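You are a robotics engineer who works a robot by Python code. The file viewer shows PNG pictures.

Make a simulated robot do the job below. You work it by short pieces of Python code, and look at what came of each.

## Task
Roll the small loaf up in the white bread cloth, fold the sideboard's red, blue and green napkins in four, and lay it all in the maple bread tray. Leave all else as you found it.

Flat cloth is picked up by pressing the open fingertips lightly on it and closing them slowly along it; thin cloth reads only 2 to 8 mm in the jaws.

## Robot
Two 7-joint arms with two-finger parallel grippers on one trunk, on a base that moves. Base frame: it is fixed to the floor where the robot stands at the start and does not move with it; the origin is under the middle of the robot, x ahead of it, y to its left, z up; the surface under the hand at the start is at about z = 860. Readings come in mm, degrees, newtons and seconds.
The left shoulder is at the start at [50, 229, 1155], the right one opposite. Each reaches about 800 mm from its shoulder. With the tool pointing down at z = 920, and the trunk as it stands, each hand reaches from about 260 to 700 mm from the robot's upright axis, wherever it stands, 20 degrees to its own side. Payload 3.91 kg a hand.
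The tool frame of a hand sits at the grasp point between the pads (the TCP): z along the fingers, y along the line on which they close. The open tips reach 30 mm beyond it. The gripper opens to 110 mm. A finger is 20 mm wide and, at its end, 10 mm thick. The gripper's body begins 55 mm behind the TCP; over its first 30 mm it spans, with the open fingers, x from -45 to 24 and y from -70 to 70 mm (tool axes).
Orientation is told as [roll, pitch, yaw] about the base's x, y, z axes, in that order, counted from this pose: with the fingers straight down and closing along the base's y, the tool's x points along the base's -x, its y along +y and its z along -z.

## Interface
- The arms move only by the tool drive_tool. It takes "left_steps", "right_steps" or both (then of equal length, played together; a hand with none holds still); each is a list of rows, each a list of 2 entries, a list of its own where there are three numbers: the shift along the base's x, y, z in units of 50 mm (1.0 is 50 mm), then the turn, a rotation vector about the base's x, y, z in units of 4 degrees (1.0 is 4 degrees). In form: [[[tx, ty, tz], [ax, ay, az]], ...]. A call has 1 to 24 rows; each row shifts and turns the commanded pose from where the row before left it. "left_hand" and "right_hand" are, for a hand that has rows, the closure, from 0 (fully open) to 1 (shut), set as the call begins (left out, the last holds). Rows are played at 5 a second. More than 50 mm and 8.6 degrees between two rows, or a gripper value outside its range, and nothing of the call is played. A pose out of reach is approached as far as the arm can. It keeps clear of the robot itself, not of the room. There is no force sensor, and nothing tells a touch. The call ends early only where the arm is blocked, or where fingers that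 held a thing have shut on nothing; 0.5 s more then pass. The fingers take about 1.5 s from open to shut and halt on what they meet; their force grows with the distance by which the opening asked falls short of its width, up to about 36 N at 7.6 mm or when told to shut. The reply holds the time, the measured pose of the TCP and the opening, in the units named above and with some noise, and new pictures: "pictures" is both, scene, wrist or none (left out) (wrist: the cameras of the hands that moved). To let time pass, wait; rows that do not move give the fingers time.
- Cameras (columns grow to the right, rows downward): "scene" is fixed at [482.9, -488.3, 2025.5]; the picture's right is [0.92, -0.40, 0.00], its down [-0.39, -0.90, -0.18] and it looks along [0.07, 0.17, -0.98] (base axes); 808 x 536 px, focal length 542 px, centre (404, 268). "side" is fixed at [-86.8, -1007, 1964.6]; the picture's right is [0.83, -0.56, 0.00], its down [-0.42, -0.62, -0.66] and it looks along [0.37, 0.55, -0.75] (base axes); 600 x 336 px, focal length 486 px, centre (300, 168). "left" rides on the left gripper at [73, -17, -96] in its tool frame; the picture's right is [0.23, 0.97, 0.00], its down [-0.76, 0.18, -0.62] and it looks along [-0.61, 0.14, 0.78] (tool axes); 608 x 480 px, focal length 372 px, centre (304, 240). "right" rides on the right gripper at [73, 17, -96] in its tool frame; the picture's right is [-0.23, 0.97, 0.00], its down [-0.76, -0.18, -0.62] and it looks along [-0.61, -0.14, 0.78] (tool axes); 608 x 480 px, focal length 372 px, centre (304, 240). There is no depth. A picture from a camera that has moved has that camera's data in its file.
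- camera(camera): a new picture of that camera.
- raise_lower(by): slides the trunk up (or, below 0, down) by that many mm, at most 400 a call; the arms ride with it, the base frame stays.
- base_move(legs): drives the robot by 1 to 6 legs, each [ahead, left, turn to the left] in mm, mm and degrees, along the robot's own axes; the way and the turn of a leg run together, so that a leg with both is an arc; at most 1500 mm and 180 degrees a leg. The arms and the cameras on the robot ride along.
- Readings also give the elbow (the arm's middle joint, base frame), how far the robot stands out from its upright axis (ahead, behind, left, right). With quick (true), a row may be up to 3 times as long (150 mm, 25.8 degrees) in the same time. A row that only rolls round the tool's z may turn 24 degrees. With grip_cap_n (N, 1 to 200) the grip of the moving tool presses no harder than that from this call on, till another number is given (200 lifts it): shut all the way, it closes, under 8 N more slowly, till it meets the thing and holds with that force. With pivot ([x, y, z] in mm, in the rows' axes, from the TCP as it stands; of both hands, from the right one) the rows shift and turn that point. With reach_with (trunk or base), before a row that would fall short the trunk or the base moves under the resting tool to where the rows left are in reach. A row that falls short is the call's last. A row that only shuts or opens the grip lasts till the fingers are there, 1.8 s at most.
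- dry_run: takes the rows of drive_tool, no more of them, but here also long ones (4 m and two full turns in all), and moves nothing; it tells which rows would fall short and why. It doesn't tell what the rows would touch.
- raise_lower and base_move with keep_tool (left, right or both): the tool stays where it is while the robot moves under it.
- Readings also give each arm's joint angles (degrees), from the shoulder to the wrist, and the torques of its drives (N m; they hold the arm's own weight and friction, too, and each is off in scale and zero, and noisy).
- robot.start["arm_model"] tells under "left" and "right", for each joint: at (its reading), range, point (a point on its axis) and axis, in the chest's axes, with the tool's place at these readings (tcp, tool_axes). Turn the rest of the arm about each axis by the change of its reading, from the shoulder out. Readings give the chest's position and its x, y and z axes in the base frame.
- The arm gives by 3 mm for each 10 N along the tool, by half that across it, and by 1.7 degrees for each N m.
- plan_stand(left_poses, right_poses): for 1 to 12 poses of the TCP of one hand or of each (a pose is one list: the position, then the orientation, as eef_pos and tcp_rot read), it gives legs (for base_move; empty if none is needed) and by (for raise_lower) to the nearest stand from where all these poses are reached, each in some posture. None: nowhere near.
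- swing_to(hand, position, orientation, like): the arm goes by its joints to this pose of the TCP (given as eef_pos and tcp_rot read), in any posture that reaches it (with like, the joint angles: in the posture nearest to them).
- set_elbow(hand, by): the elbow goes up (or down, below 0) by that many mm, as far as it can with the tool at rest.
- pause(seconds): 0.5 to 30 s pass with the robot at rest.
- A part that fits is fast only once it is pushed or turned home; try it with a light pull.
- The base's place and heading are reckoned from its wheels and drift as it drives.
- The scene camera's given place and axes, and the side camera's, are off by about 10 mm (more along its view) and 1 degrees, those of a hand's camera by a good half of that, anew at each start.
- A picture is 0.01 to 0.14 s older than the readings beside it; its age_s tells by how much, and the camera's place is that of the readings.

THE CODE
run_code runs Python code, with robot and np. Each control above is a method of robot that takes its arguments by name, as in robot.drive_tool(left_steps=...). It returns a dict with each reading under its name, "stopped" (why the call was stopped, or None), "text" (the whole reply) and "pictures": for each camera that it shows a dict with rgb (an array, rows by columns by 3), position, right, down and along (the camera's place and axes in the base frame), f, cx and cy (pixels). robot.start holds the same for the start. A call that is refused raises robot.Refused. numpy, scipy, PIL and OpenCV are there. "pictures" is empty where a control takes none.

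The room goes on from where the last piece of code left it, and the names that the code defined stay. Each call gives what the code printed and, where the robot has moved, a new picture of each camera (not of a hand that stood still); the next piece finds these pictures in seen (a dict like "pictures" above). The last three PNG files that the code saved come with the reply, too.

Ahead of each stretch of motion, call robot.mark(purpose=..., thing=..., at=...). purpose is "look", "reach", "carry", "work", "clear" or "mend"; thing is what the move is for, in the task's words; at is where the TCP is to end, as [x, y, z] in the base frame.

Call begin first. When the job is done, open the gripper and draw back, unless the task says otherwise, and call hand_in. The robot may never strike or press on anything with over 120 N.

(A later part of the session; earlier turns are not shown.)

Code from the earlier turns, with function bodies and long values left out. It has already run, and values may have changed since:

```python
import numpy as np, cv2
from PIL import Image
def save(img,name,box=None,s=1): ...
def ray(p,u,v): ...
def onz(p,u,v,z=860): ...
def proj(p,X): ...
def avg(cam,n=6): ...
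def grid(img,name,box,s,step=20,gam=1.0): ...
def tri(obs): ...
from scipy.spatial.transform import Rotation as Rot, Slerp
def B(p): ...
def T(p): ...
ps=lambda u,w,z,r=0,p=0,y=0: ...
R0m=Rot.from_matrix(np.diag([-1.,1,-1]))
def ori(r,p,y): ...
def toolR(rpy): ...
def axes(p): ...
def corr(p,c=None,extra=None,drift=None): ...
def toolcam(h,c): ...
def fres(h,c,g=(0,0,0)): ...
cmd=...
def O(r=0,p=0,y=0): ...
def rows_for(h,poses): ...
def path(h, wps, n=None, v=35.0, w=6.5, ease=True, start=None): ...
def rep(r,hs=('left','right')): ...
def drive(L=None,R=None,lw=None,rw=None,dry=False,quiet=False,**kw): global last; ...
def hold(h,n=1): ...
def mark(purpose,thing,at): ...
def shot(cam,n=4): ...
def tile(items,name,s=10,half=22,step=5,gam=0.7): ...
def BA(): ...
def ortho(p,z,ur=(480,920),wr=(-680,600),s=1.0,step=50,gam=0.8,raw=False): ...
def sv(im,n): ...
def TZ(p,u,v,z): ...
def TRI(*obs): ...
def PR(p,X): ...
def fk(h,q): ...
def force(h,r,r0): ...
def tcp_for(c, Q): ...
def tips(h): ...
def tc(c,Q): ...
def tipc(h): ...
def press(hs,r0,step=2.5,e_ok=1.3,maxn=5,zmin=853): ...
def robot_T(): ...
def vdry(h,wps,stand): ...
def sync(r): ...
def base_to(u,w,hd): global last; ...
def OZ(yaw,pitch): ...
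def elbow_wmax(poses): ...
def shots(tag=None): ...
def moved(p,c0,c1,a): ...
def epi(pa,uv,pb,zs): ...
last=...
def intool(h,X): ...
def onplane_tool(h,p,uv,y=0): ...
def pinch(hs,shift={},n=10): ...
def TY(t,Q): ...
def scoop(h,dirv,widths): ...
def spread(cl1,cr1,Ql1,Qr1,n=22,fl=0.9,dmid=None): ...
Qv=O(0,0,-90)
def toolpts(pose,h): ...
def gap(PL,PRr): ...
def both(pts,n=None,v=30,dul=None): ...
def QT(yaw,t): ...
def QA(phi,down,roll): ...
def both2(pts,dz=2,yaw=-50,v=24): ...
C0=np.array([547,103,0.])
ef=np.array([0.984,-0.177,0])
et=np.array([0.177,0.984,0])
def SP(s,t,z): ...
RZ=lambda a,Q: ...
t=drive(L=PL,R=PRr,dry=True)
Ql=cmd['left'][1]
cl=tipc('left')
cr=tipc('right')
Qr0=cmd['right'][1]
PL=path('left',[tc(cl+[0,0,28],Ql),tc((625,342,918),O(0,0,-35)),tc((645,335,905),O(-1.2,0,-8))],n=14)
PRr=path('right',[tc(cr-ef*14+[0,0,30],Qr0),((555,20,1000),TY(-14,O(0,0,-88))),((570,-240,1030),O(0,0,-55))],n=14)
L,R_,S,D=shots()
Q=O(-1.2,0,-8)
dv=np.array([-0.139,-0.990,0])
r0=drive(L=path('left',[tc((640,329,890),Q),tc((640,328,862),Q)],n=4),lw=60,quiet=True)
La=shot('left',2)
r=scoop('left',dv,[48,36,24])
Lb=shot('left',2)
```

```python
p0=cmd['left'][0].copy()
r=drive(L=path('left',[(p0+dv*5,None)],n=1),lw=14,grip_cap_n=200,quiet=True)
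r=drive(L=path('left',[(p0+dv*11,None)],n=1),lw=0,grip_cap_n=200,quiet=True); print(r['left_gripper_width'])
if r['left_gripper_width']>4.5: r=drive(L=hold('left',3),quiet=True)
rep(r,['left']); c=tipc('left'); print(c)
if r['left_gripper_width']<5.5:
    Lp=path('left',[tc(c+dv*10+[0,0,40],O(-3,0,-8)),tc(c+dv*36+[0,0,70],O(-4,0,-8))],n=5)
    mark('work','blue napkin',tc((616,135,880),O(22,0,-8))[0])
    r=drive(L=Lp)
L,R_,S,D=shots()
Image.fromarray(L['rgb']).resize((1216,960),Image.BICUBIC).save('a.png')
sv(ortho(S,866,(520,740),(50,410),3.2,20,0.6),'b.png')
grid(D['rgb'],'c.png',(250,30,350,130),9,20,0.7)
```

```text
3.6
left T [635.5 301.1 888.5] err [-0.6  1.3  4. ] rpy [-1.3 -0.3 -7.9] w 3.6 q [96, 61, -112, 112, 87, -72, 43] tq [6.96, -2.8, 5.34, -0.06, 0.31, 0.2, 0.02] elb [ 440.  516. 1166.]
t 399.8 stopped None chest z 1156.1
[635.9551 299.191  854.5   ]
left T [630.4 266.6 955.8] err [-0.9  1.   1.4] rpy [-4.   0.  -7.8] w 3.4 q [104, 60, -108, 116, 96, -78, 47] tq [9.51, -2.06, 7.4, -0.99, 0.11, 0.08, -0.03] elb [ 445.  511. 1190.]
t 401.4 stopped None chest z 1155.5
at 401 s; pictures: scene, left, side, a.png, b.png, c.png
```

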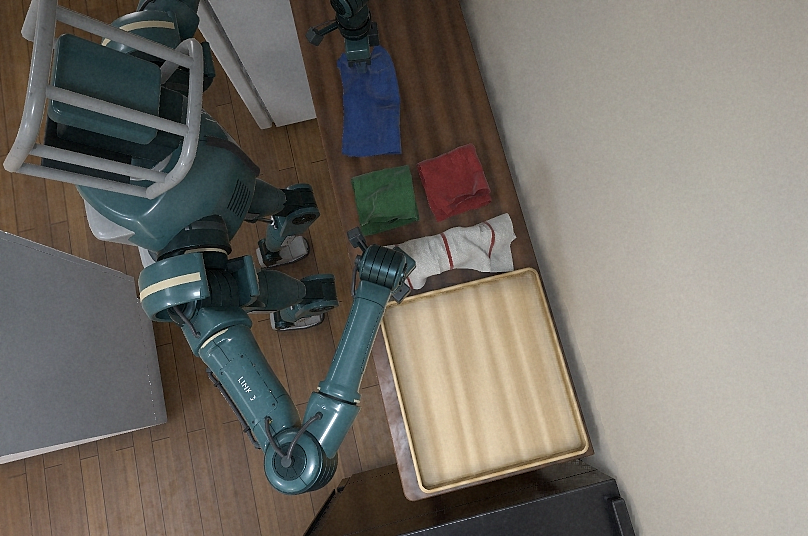

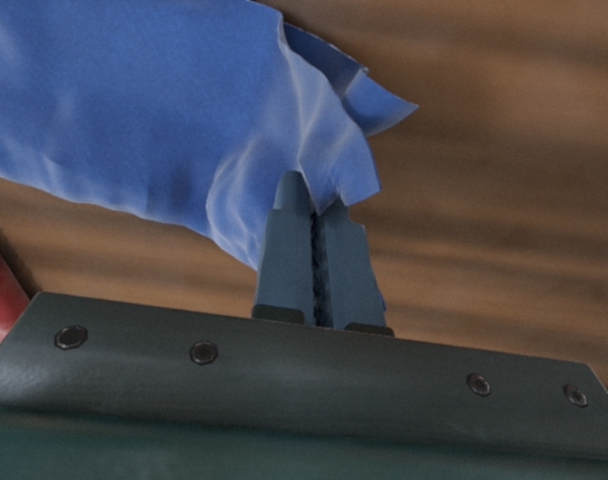

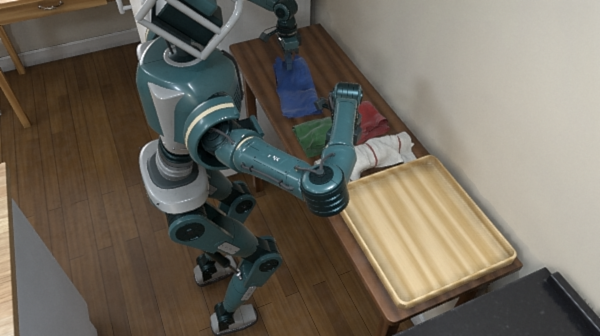

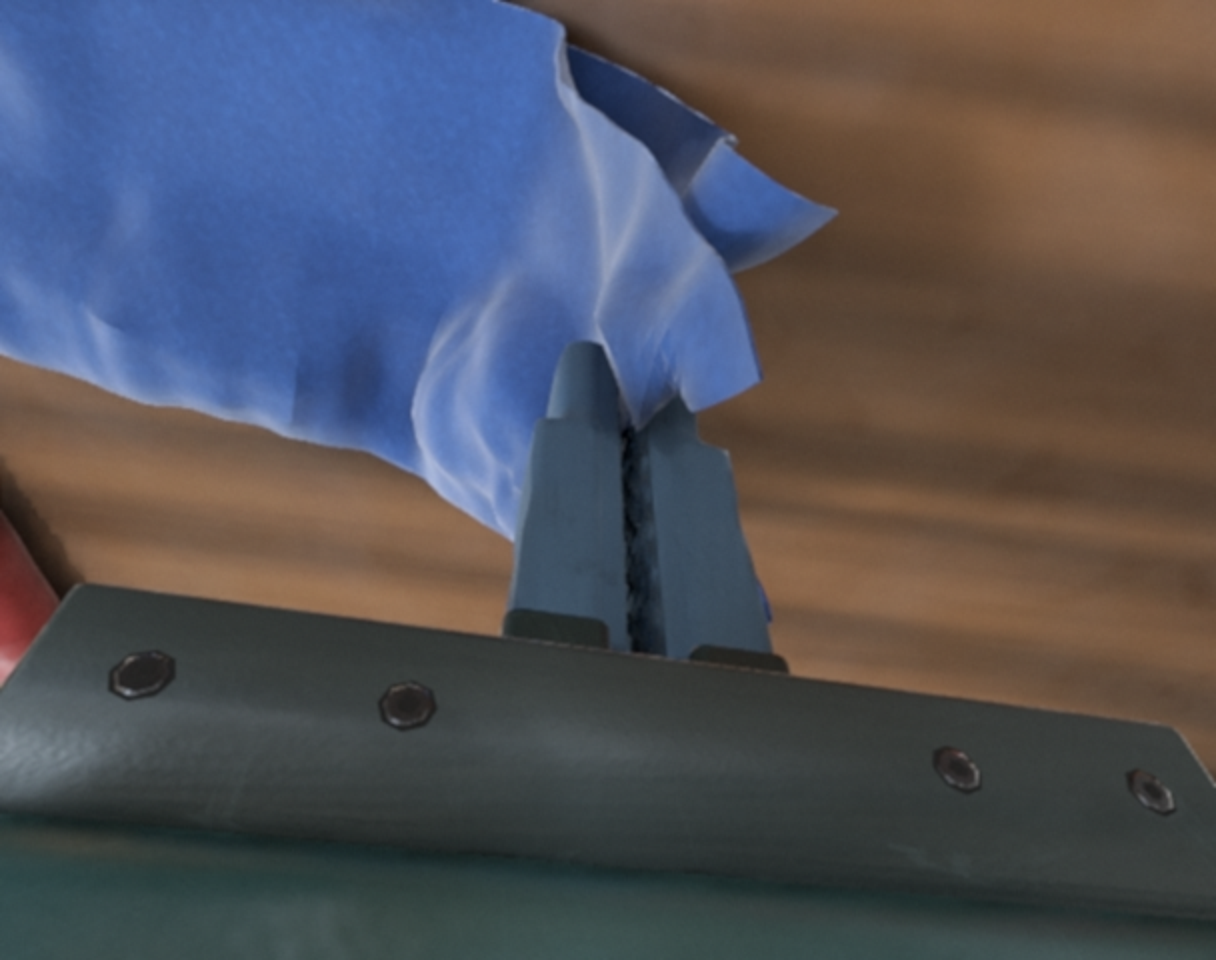

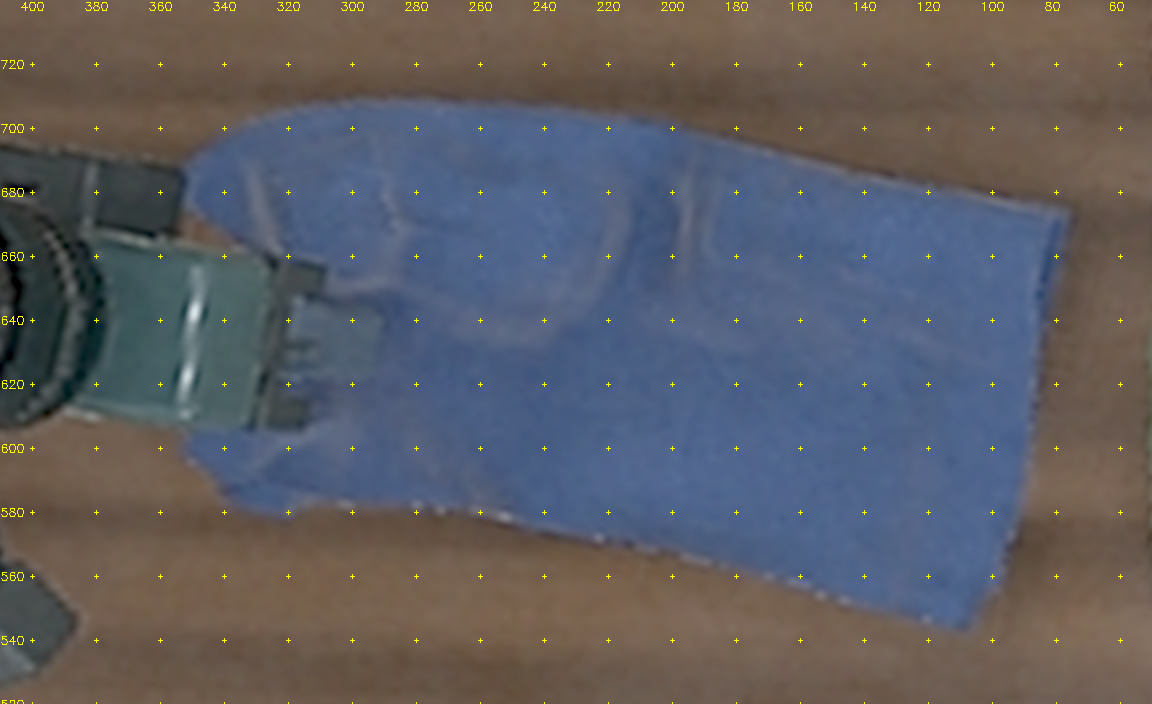

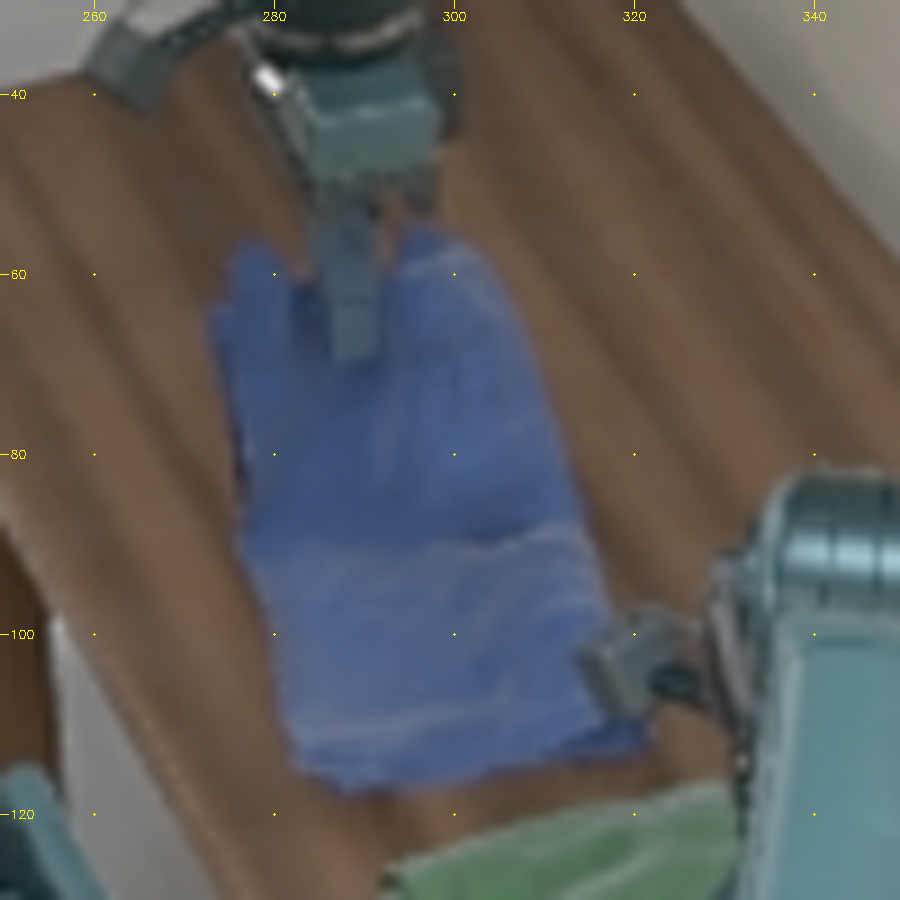

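```python
Lp=path('left',[tc((626,222,948),O(2,0,-8)),tc((620,176,937),O(12,0,-8)),tc((616,146,912),O(20,0,-8))],n=9)
t=drive(L=Lp,dry=True); print(t)
r=drive(L=Lp)
L,R_,S,D=shots()
Image.fromarray(L['rgb']).resize((1216,960),Image.BICUBIC).save('a.png')
sv(ortho(S,866,(520,740),(20,330),3.6,20,0.6),'b.png')
grid(D['rgb'],'c.png',(250,40,350,140),9,20,0.7)
```

```text
every row is in reach
left T [613.6 137.3 941. ] err [-1.   1.5  0.8] rpy [19.9 -0.1 -7.9] w 3.4 q [104, 22, -111, 111, 92, -90, 78] tq [11.53, -1.32, 6.54, -1.82, 0.06, -0.49, -0.04] elb [ 562.  354. 1216.]
t 403.6 stopped None chest z 1154.9
at 404 s; pictures: scene, left, side, a.png, b.png, c.png
```

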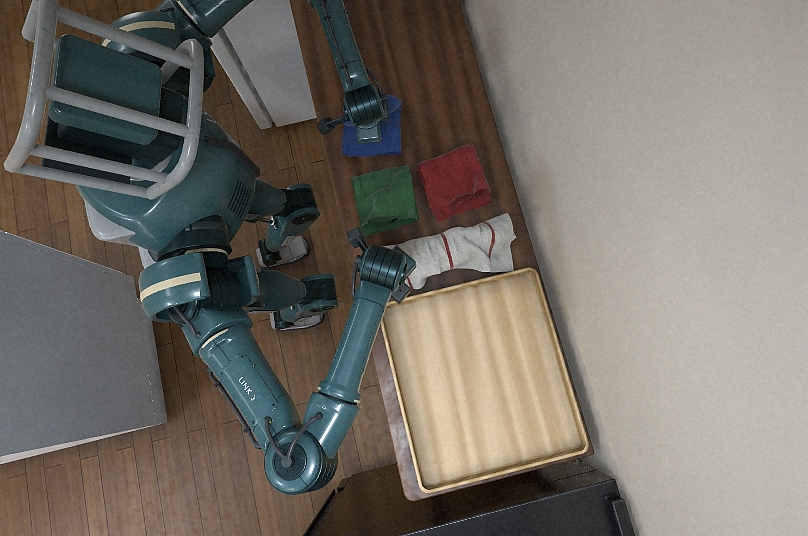

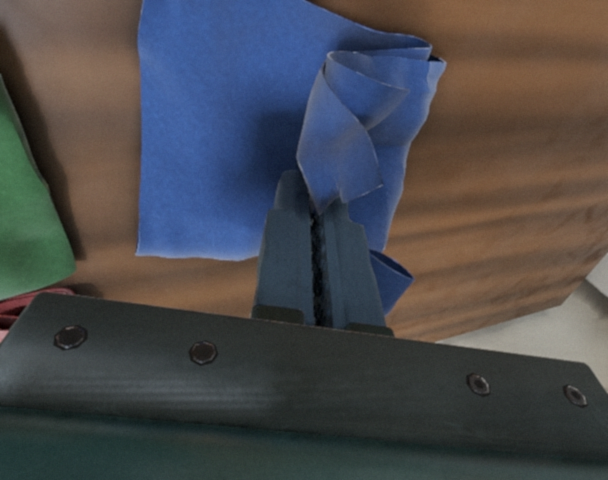

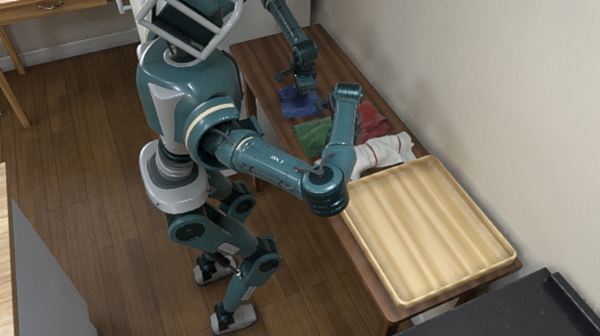

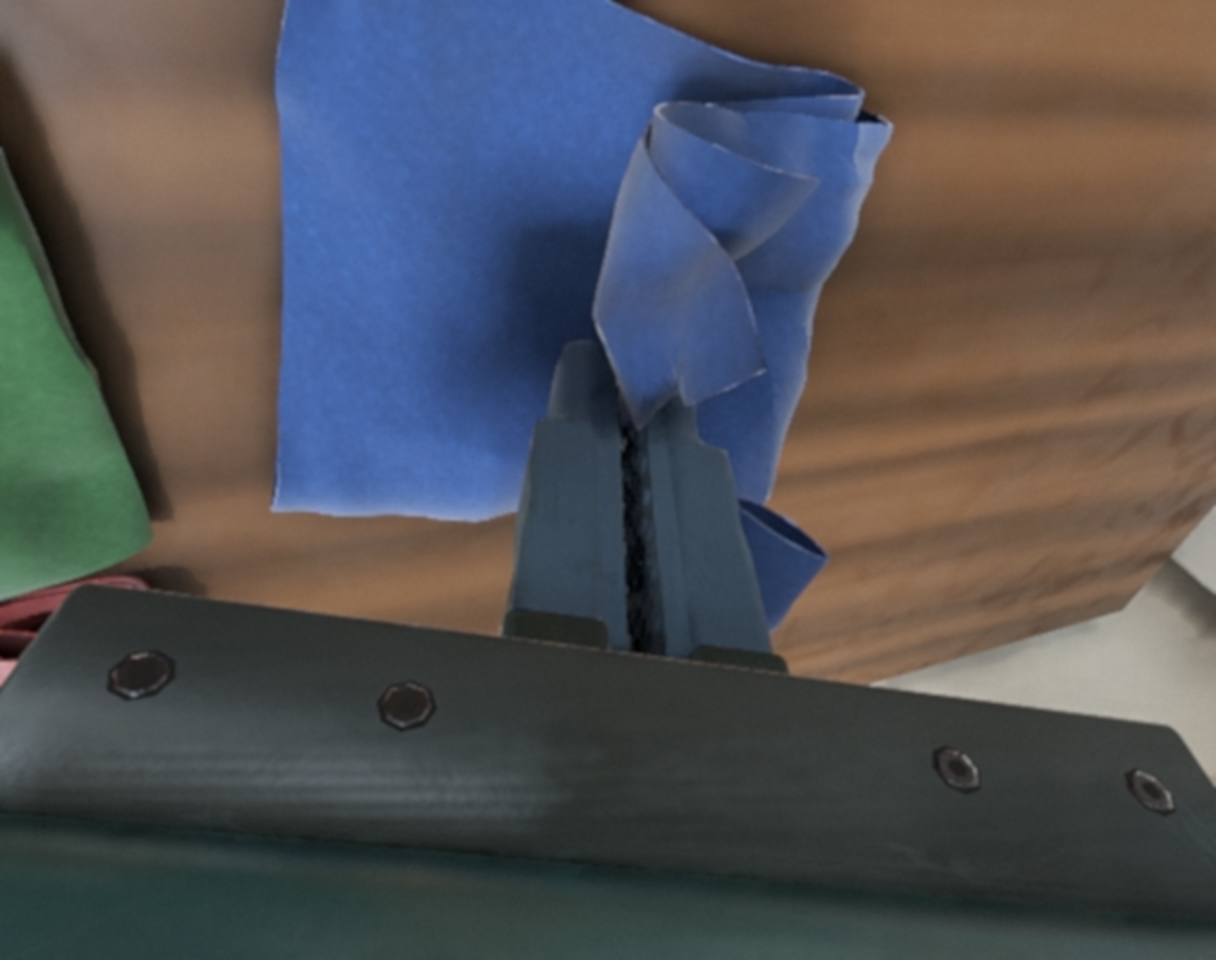

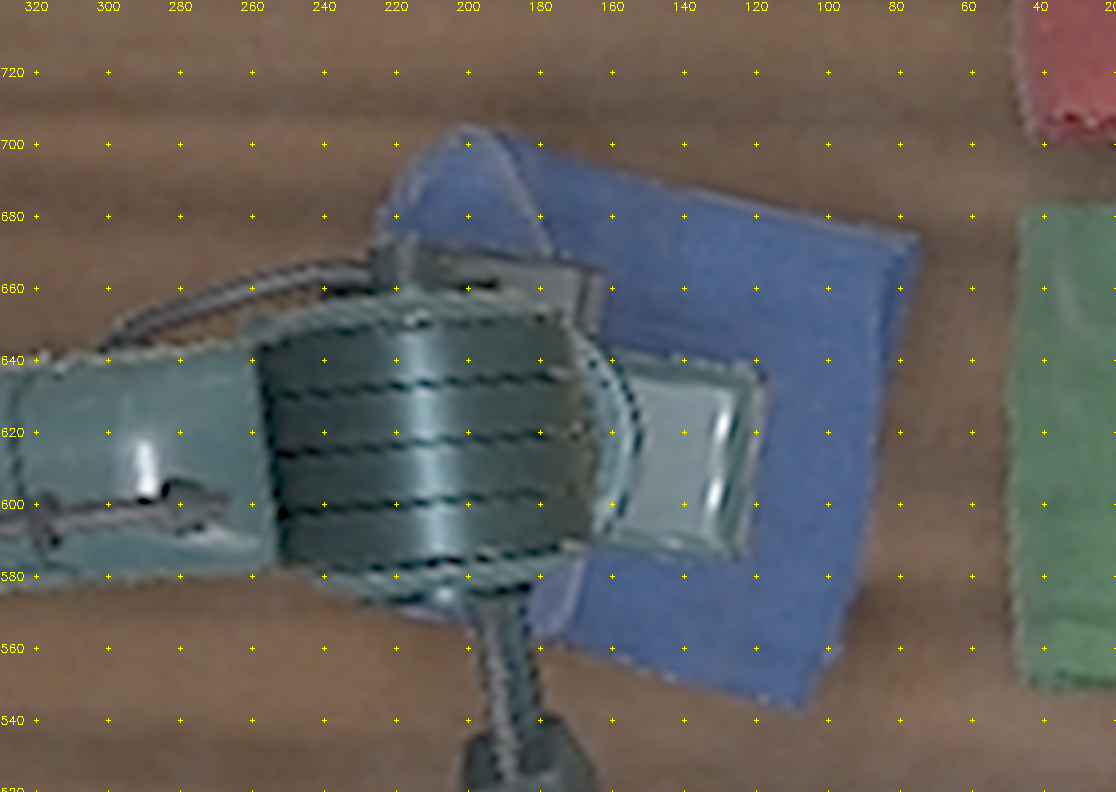

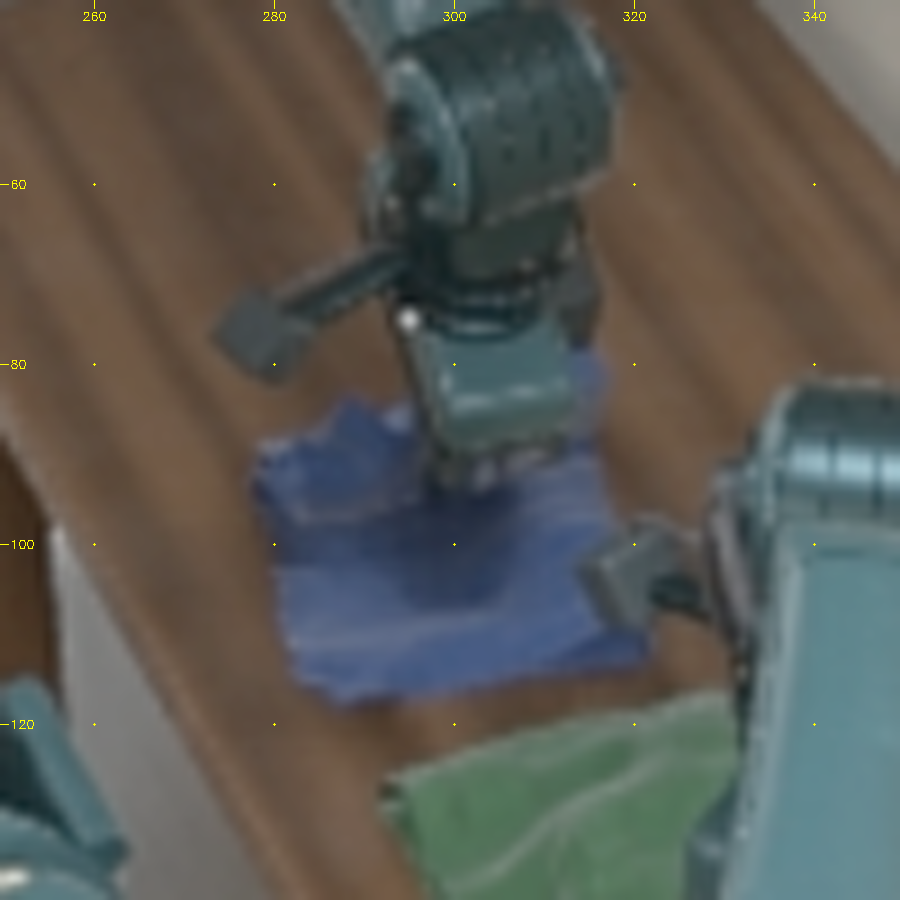

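```python
r=drive(L=path('left',[tc((608,133,896),O(22,0,-10)),tc((605,128,883),O(23,0,-11))],n=3),quiet=True)
Q=cmd['left'][1]; c=tipc('left')
P1=path('left',[tc(c+[-1,-8,-2],Q)],n=2,ease=False)
P2=path('left',[tc(c+[-3,-18,24],O(20,0,-11)),tc((605,112,935),O(8,0,-10)),tc((612,140,948),O(0,0,-10))],start=P1[-1],n=7)
print(drive(L=P1+P2,dry=True))
mark('clear','blue napkin',P2[-1][0])
r=drive(L=P1+P2,lw=26,grip_cap_n=200)
L,R_,S,D=shots()
Image.fromarray(L['rgb']).resize((1216,960),Image.BICUBIC).save('a.png')
sv(ortho(S,868,(520,740),(20,280),4,20,0.6),'b.png')
sv(ortho(L,870,(520,740),(40,260),4.5,20,0.8),'c.png')
```

```text
every row is in reach
left T [610.7 141.  979.3] err [-1.3  1.   1.3] rpy [-0.1 -0.2 -9.9] w 26.4 q [103, 38, -102, 117, 97, -82, 68] tq [11.37, -1.7, 6.75, -1.23, -0.01, -0.14, 0.05] elb [ 527.  428. 1209.]
t 406.9 stopped None chest z 1154.4
at 407 s; pictures: scene, left, side, a.png, b.png, c.png
```

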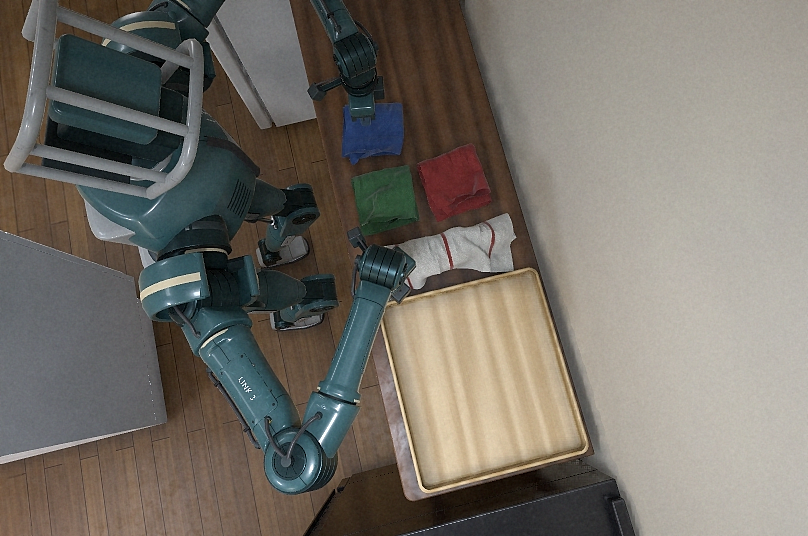

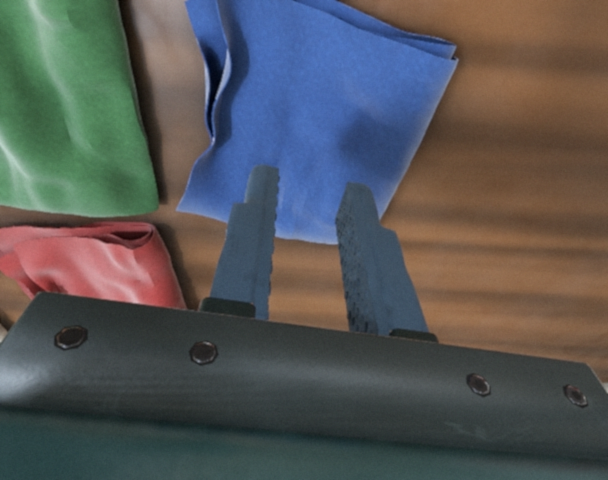

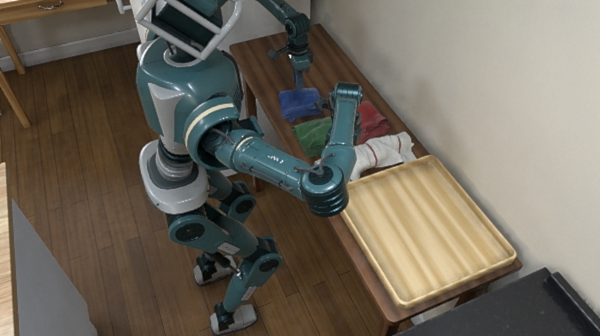

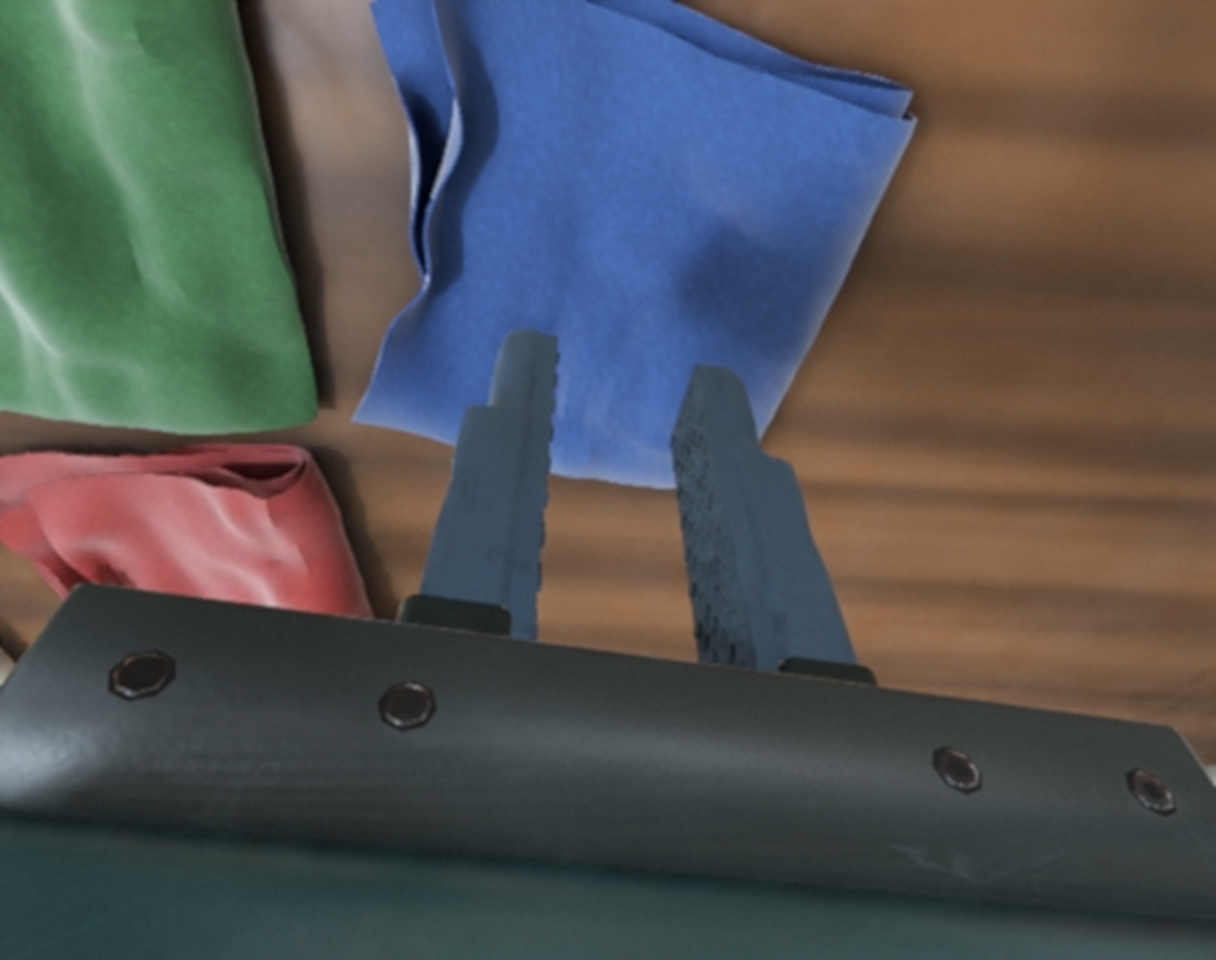

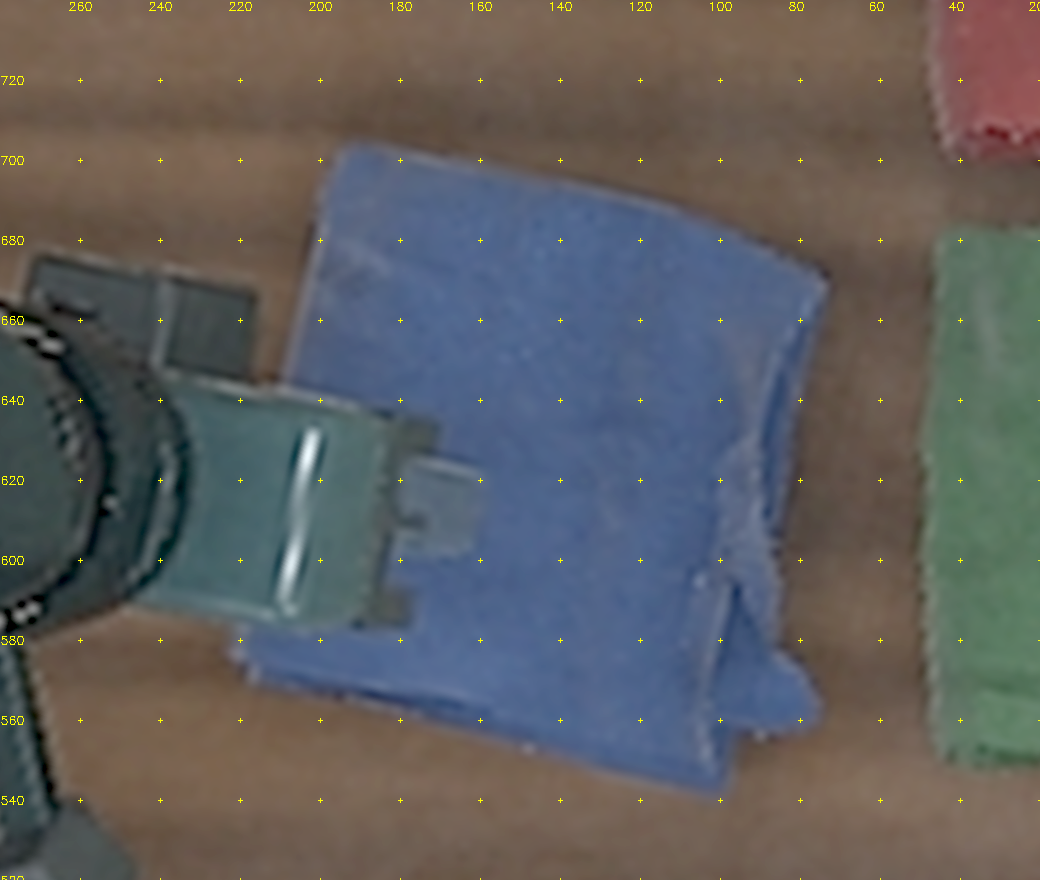

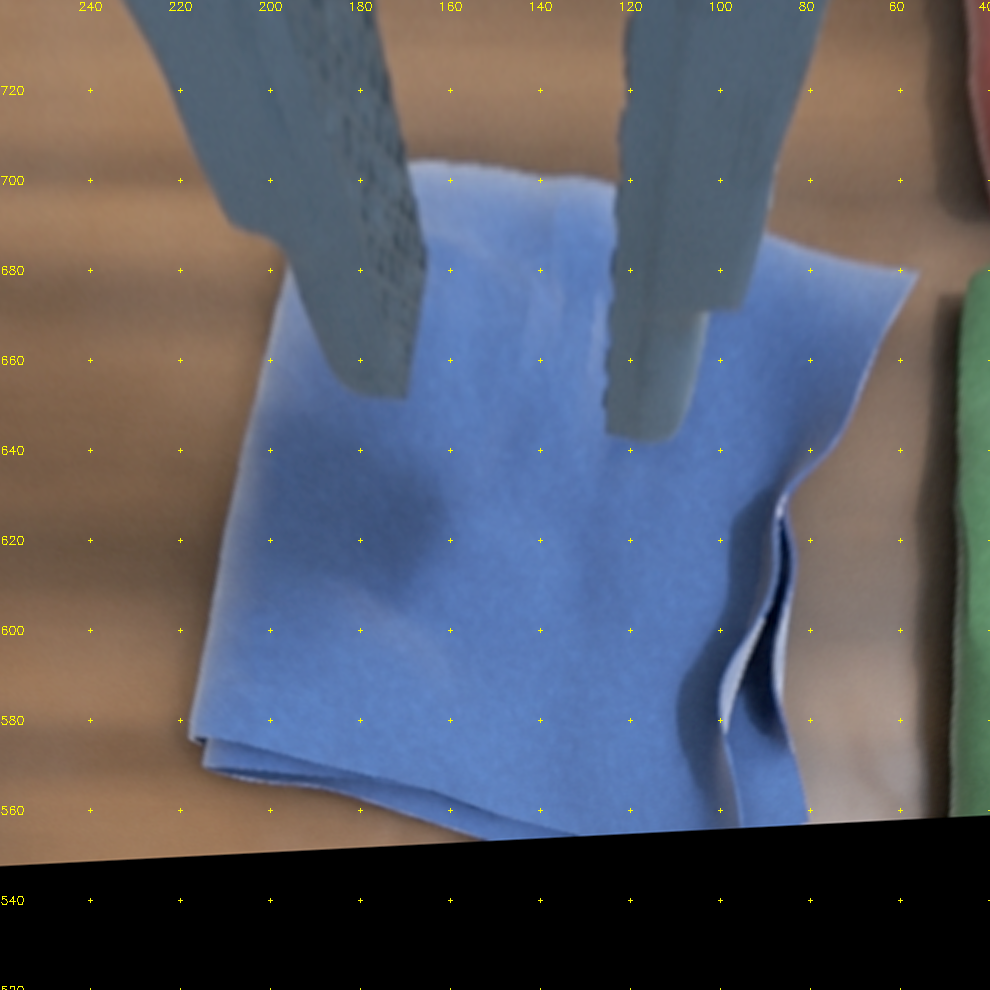

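```python
L,R_,S,D=shots()
sv(ortho(S,862,(450,950),(-700,320),1.3,50,1.0),'a.png')
```

```text
at 407 s; pictures: a.png
```

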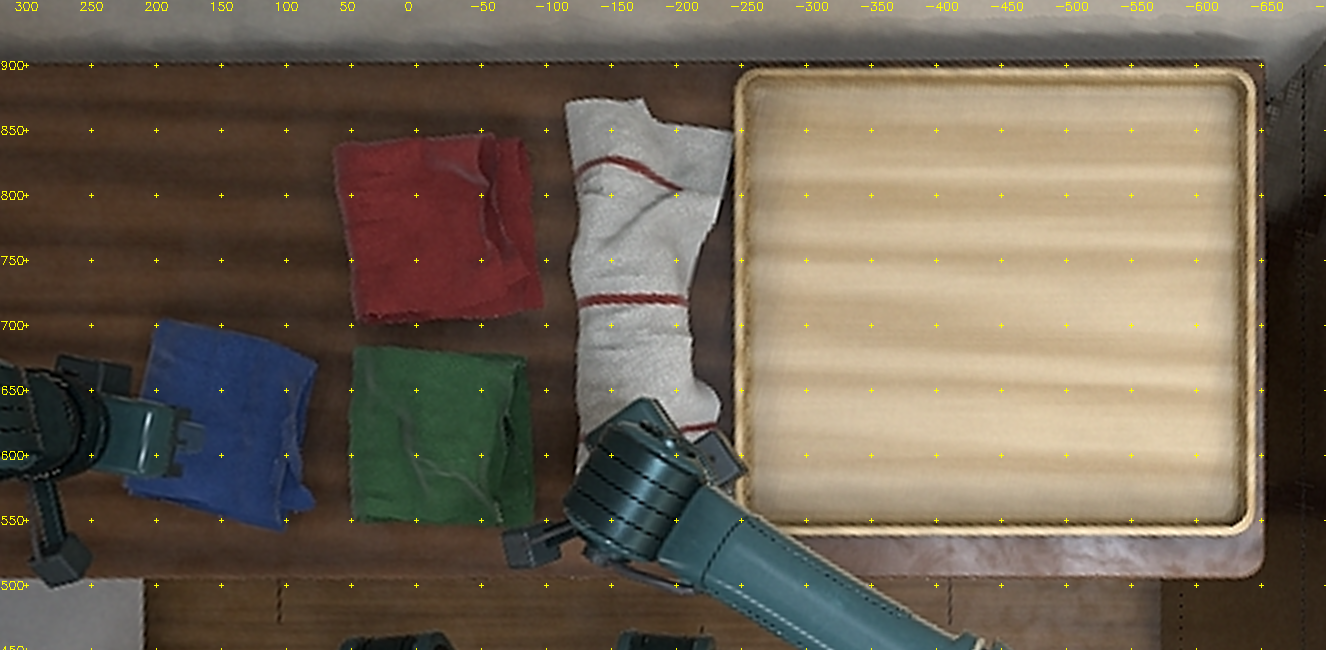

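```python
grid(R_['rgb'],'b.png',(0,0,608,480),1.8,40,0.8)
grid(L['rgb'],'c.png',(0,0,608,480),1.8,40,0.7)
grid(D['rgb'],'d.png',(0,0,600,336),2,40,0.8)
rep(last); print(cmd['left'][0],cmd['right'][0]); print(T(last['chest position']))
print(last['text'])
```

```text
left T [610.7 141.  979.3] err [-1.3  1.   1.3] rpy [-0.1 -0.2 -9.9] w 26.4 q [103, 38, -102, 117, 97, -82, 68] tq [11.37, -1.7, 6.75, -1.23, -0.01, -0.14, 0.05] elb [ 527.  428. 1209.]
right T [ 570.2 -240.1 1029.9] err [ 0.2 -0.1 -0.1] rpy [ -0.   -0.1 -55.1] w 25.9 q [124, 67, -114, 128, -76, 88, -67] tq [7.13, -3.94, 4.8, -0.56, 0.07, 0.01, 0.2] elb [ 393. -483. 1224.]
t 406.9 stopped None chest z 1154.4
[612. 140. 978.] [ 570. -240. 1030.]
[ 224.49356611   24.86058683 1154.4       ]
time_s: 406.9
left_eef_pos: [625.9, 32.8, 979.3]
left_tcp_rot: [-0.1, -0.2, -19.9]
left_gripper_width: 26.4
left_joint angles: [103.1, 37.7, -102.0, 116.8, 97.4, -81.8, 67.6]
left_joint torques: [11.37, -1.7, 6.75, -1.23, -0.01, -0.14, 0.05]
left_elbow: [593.1, 329.9, 1209.0]
right_eef_pos: [519.8, -335.5, 1029.9]
right_tcp_rot: [0.0, -0.1, -65.1]
right_gripper_width: 25.9
right_joint angles: [123.8, 67.0, -114.1, 127.6, -75.6, 88.2, -67.3]
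right_joint torques: [7.13, -3.94, 4.8, -0.56, 0.07, 0.01, 0.2]
right_elbow: [303.0, -544.0, 1224.0]
left joints allow a turn about the tool's z of: [240.0, -120.0]
trunk travel left (down, up): [-375.0, 128.0]
robot x, y, heading: [223.1, -13.8, -9.6]
stands out: [440.0, 300.0, 470.0, 570.0]
chest position: [225.4, -14.5, 1154.4]
chest axes: [[0.9845, -0.1751, -0.0001], [0.1751, 0.9845, 0.0], [0.0001, 0.0, 1.0]]
at 407 s; pictures: b.png, c.png, d.png
```

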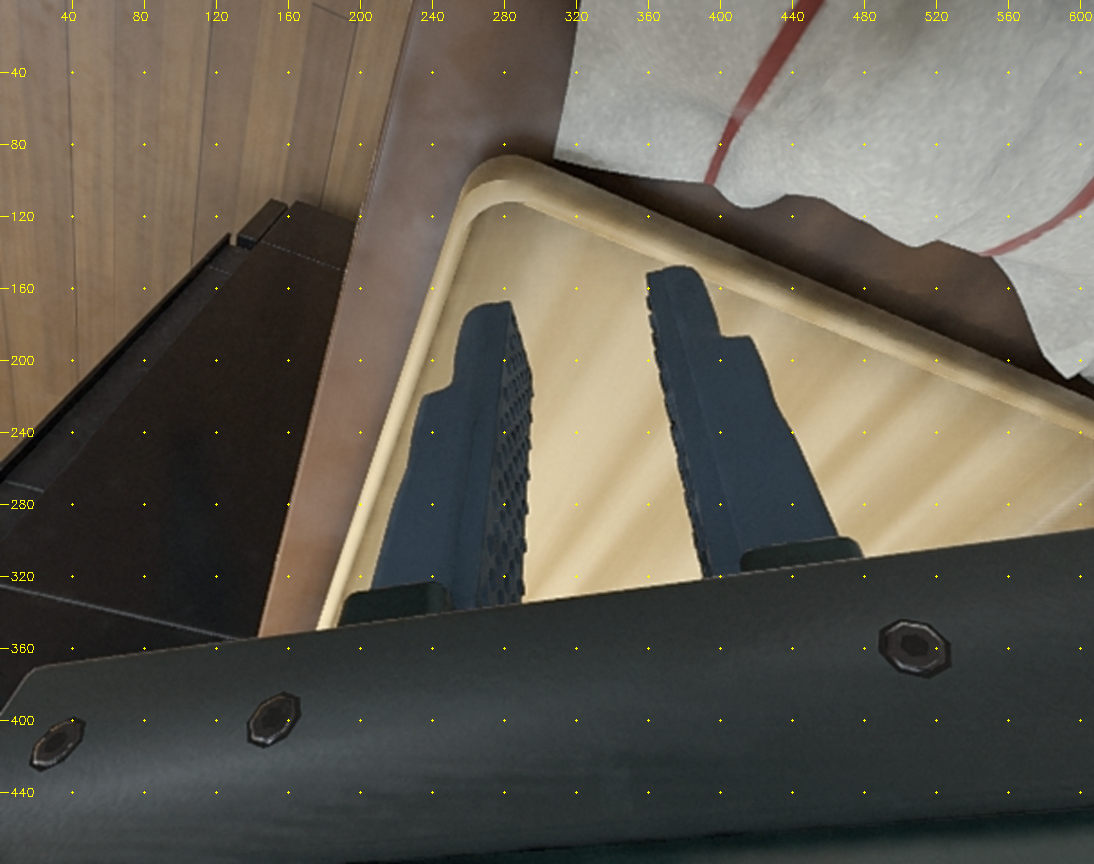

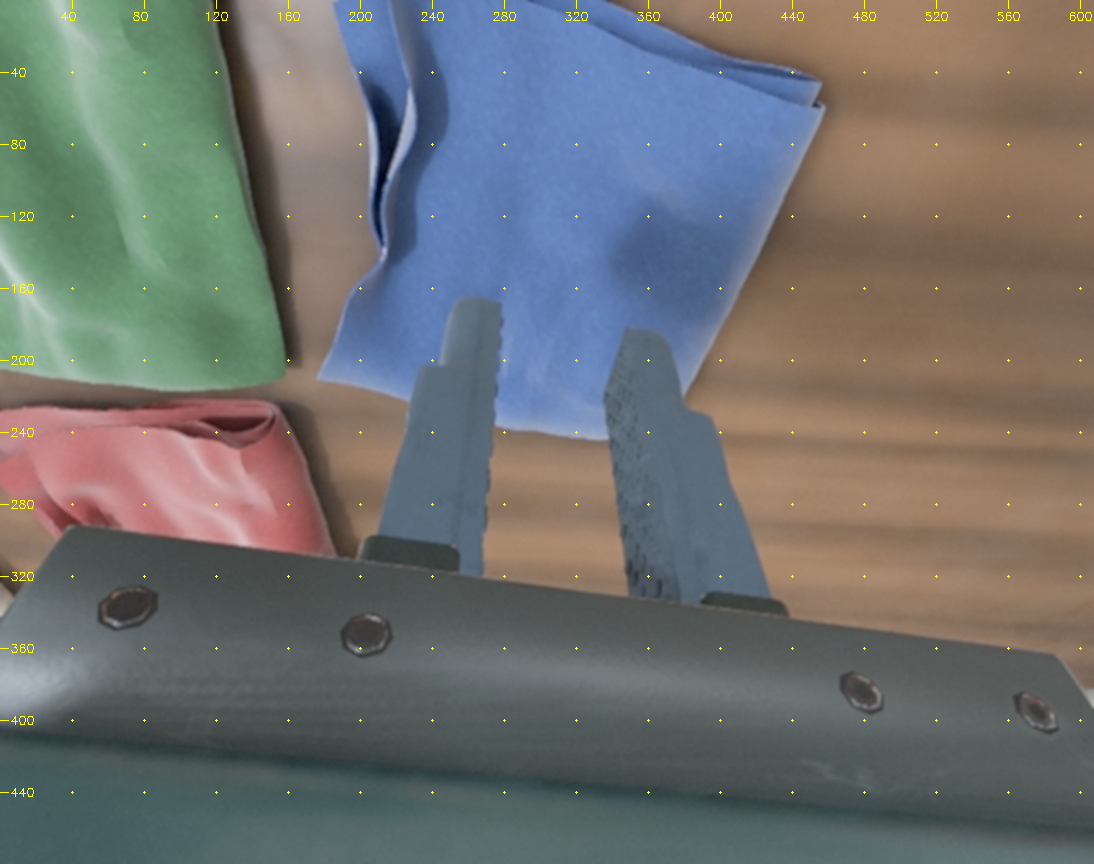

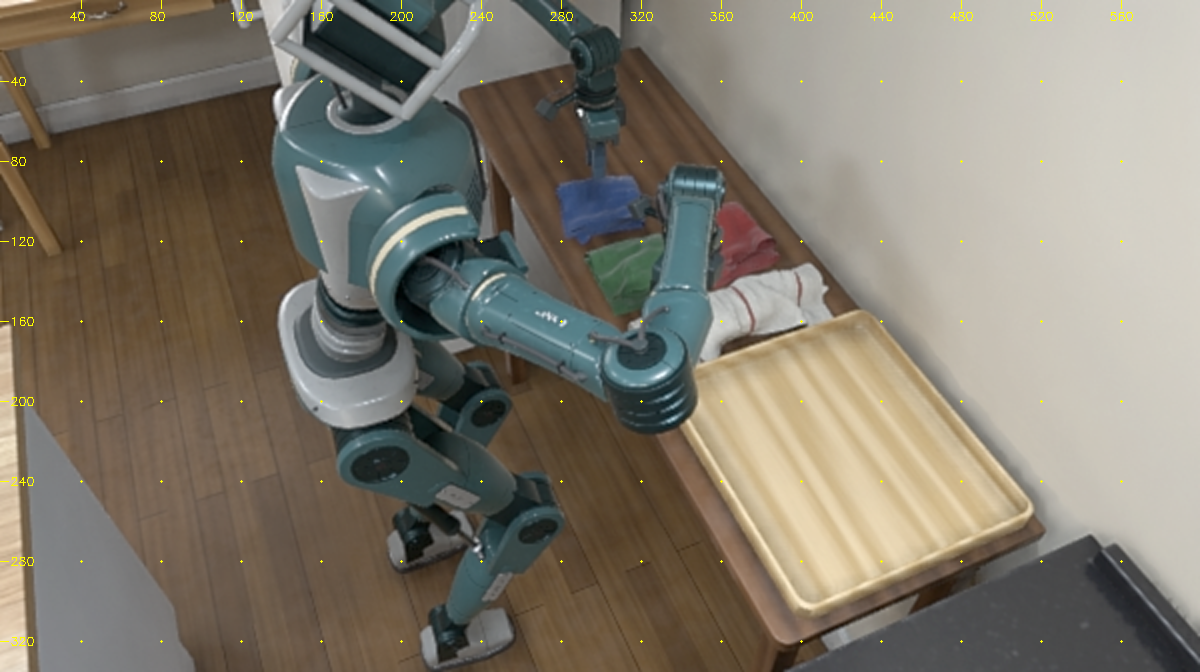

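```python
for p,Q in [((500,400,1030),O(0,0,10)),((470,380,1030),O(0,0,10)),((520,380,1030),O(0,0,20))]:
    P=path('left',[(p,Q)]); print(p,elbow_wmax(P),drive(L=P,dry=True)[:300])
P=path('right',[((700,-170,990),O(0,0,0)),((700,-170,903),None),((700,-170,990),None),((815,-445,990),O(0,0,-90)),((815,-445,910),None)],n=24)
print(drive(R=P,dry=True))
for p,Q in [((770,40,893),O(0,0,7)),((638,195,893),O(0,0,-12)),((630,-610,1060),O(0,0,0)),((770,40,1060),O(0,0,7))]:
    P=path('right',[((p[0],p[1],1060),Q),(p,Q)],n=20); print(p,drive(R=P,dry=True)[:400])
```

```text
(500, 400, 1030) 565 every row is in reach
(470, 380, 1030) 565 every row is in reach
(520, 380, 1030) 564 every row is in reach
every row is in reach
(770, 40, 893) every row is in reach
(638, 195, 893) right hand would fall short: row 8, 9, 10, 11, 12, 13, 19, 20 (row 8: the arm would meet the other arm; short by 28.0 mm and 3.0 degrees; no clear posture reaches the last pose from here; it does with the base -71.0 mm ahead and 71.0 to the left; with reach_with the robot looks for a place from which the rows are in reach)
(630, -610, 1060) right hand would fall short: row 14, 15, 16, 17, 18 (row 14: joint 7 at its end (1 is at the shoulder); short by 10.0 mm and 2.0 degrees; another posture of the arm reaches the last pose; with reach_with the robot looks for a place from which the rows are in reach)
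(770, 40, 1060) every row is in reach
at 407 s; pictures: scene, side
```

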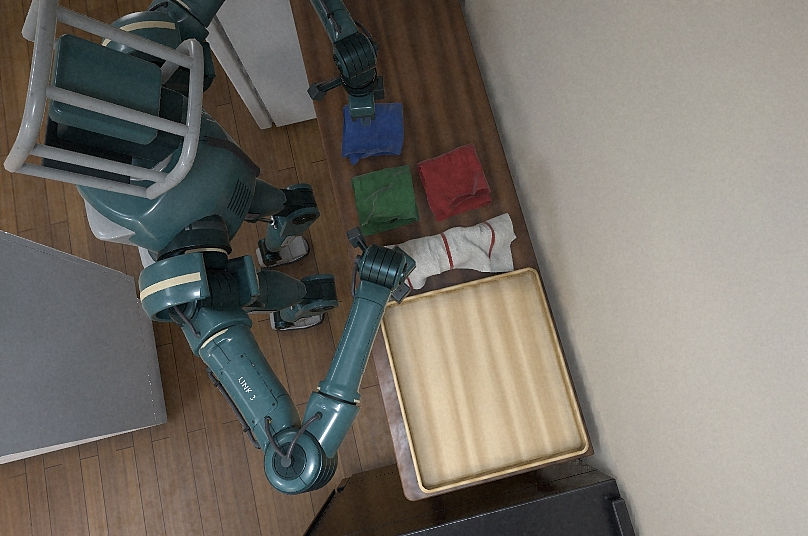

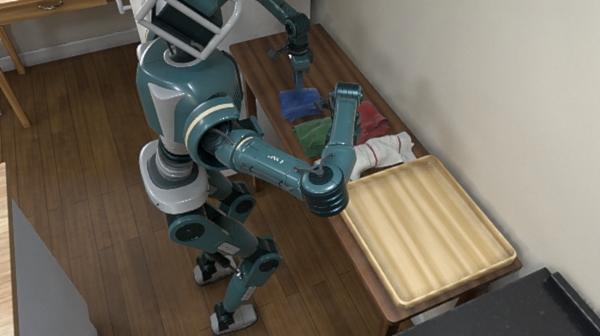

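```python
mark('reach','small loaf rolled in the white bread cloth',(700,-170,903))
PL=path('left',[((590,220,1020),O(0,0,-3)),((490,400,1030),O(0,0,10))],n=10)
PRr=path('right',[((700,-170,990),O(0,0,0))],n=10)
print(elbow_wmax(PL),gap(PL,PRr))
r=drive(L=PL,R=PRr,rw=100,grip_cap_n=200)
R_=shot('right'); S=shot('scene')
sv(ortho(R_,900,(520,900),(-300,-40),2.5,20,0.9),'a.png')
grid(R_['rgb'],'b.png',(0,0,608,480),1.8,40,0.9)
```

```text
565 [234, 250, 272, 299, 328, 359, 386, 413, 437, 457]
left T [ 488.6  401.1 1031. ] err [-1.4  1.1  1. ] rpy [-0.3  0.   9.9] w 26.4 q [114, 100, -96, 135, 100, -105, 47] tq [2.74, -5.25, 6.23, -1.74, 0.04, -0.17, 0.01] elb [ 247.  563. 1140.]
right T [ 701.2 -170.2  989.9] err [ 1.2 -0.2 -0.1] rpy [0.1 0.  0. ] w 100.3 q [109, 41, -111, 98, -77, 80, -127] tq [12.39, -0.5, 5.57, -0.3, 0.01, -0.06, 0.22] elb [ 507. -396. 1229.]
t 409.4 stopped None chest z 1155.0
at 409 s; pictures: scene, right, left, side, a.png, b.png
```

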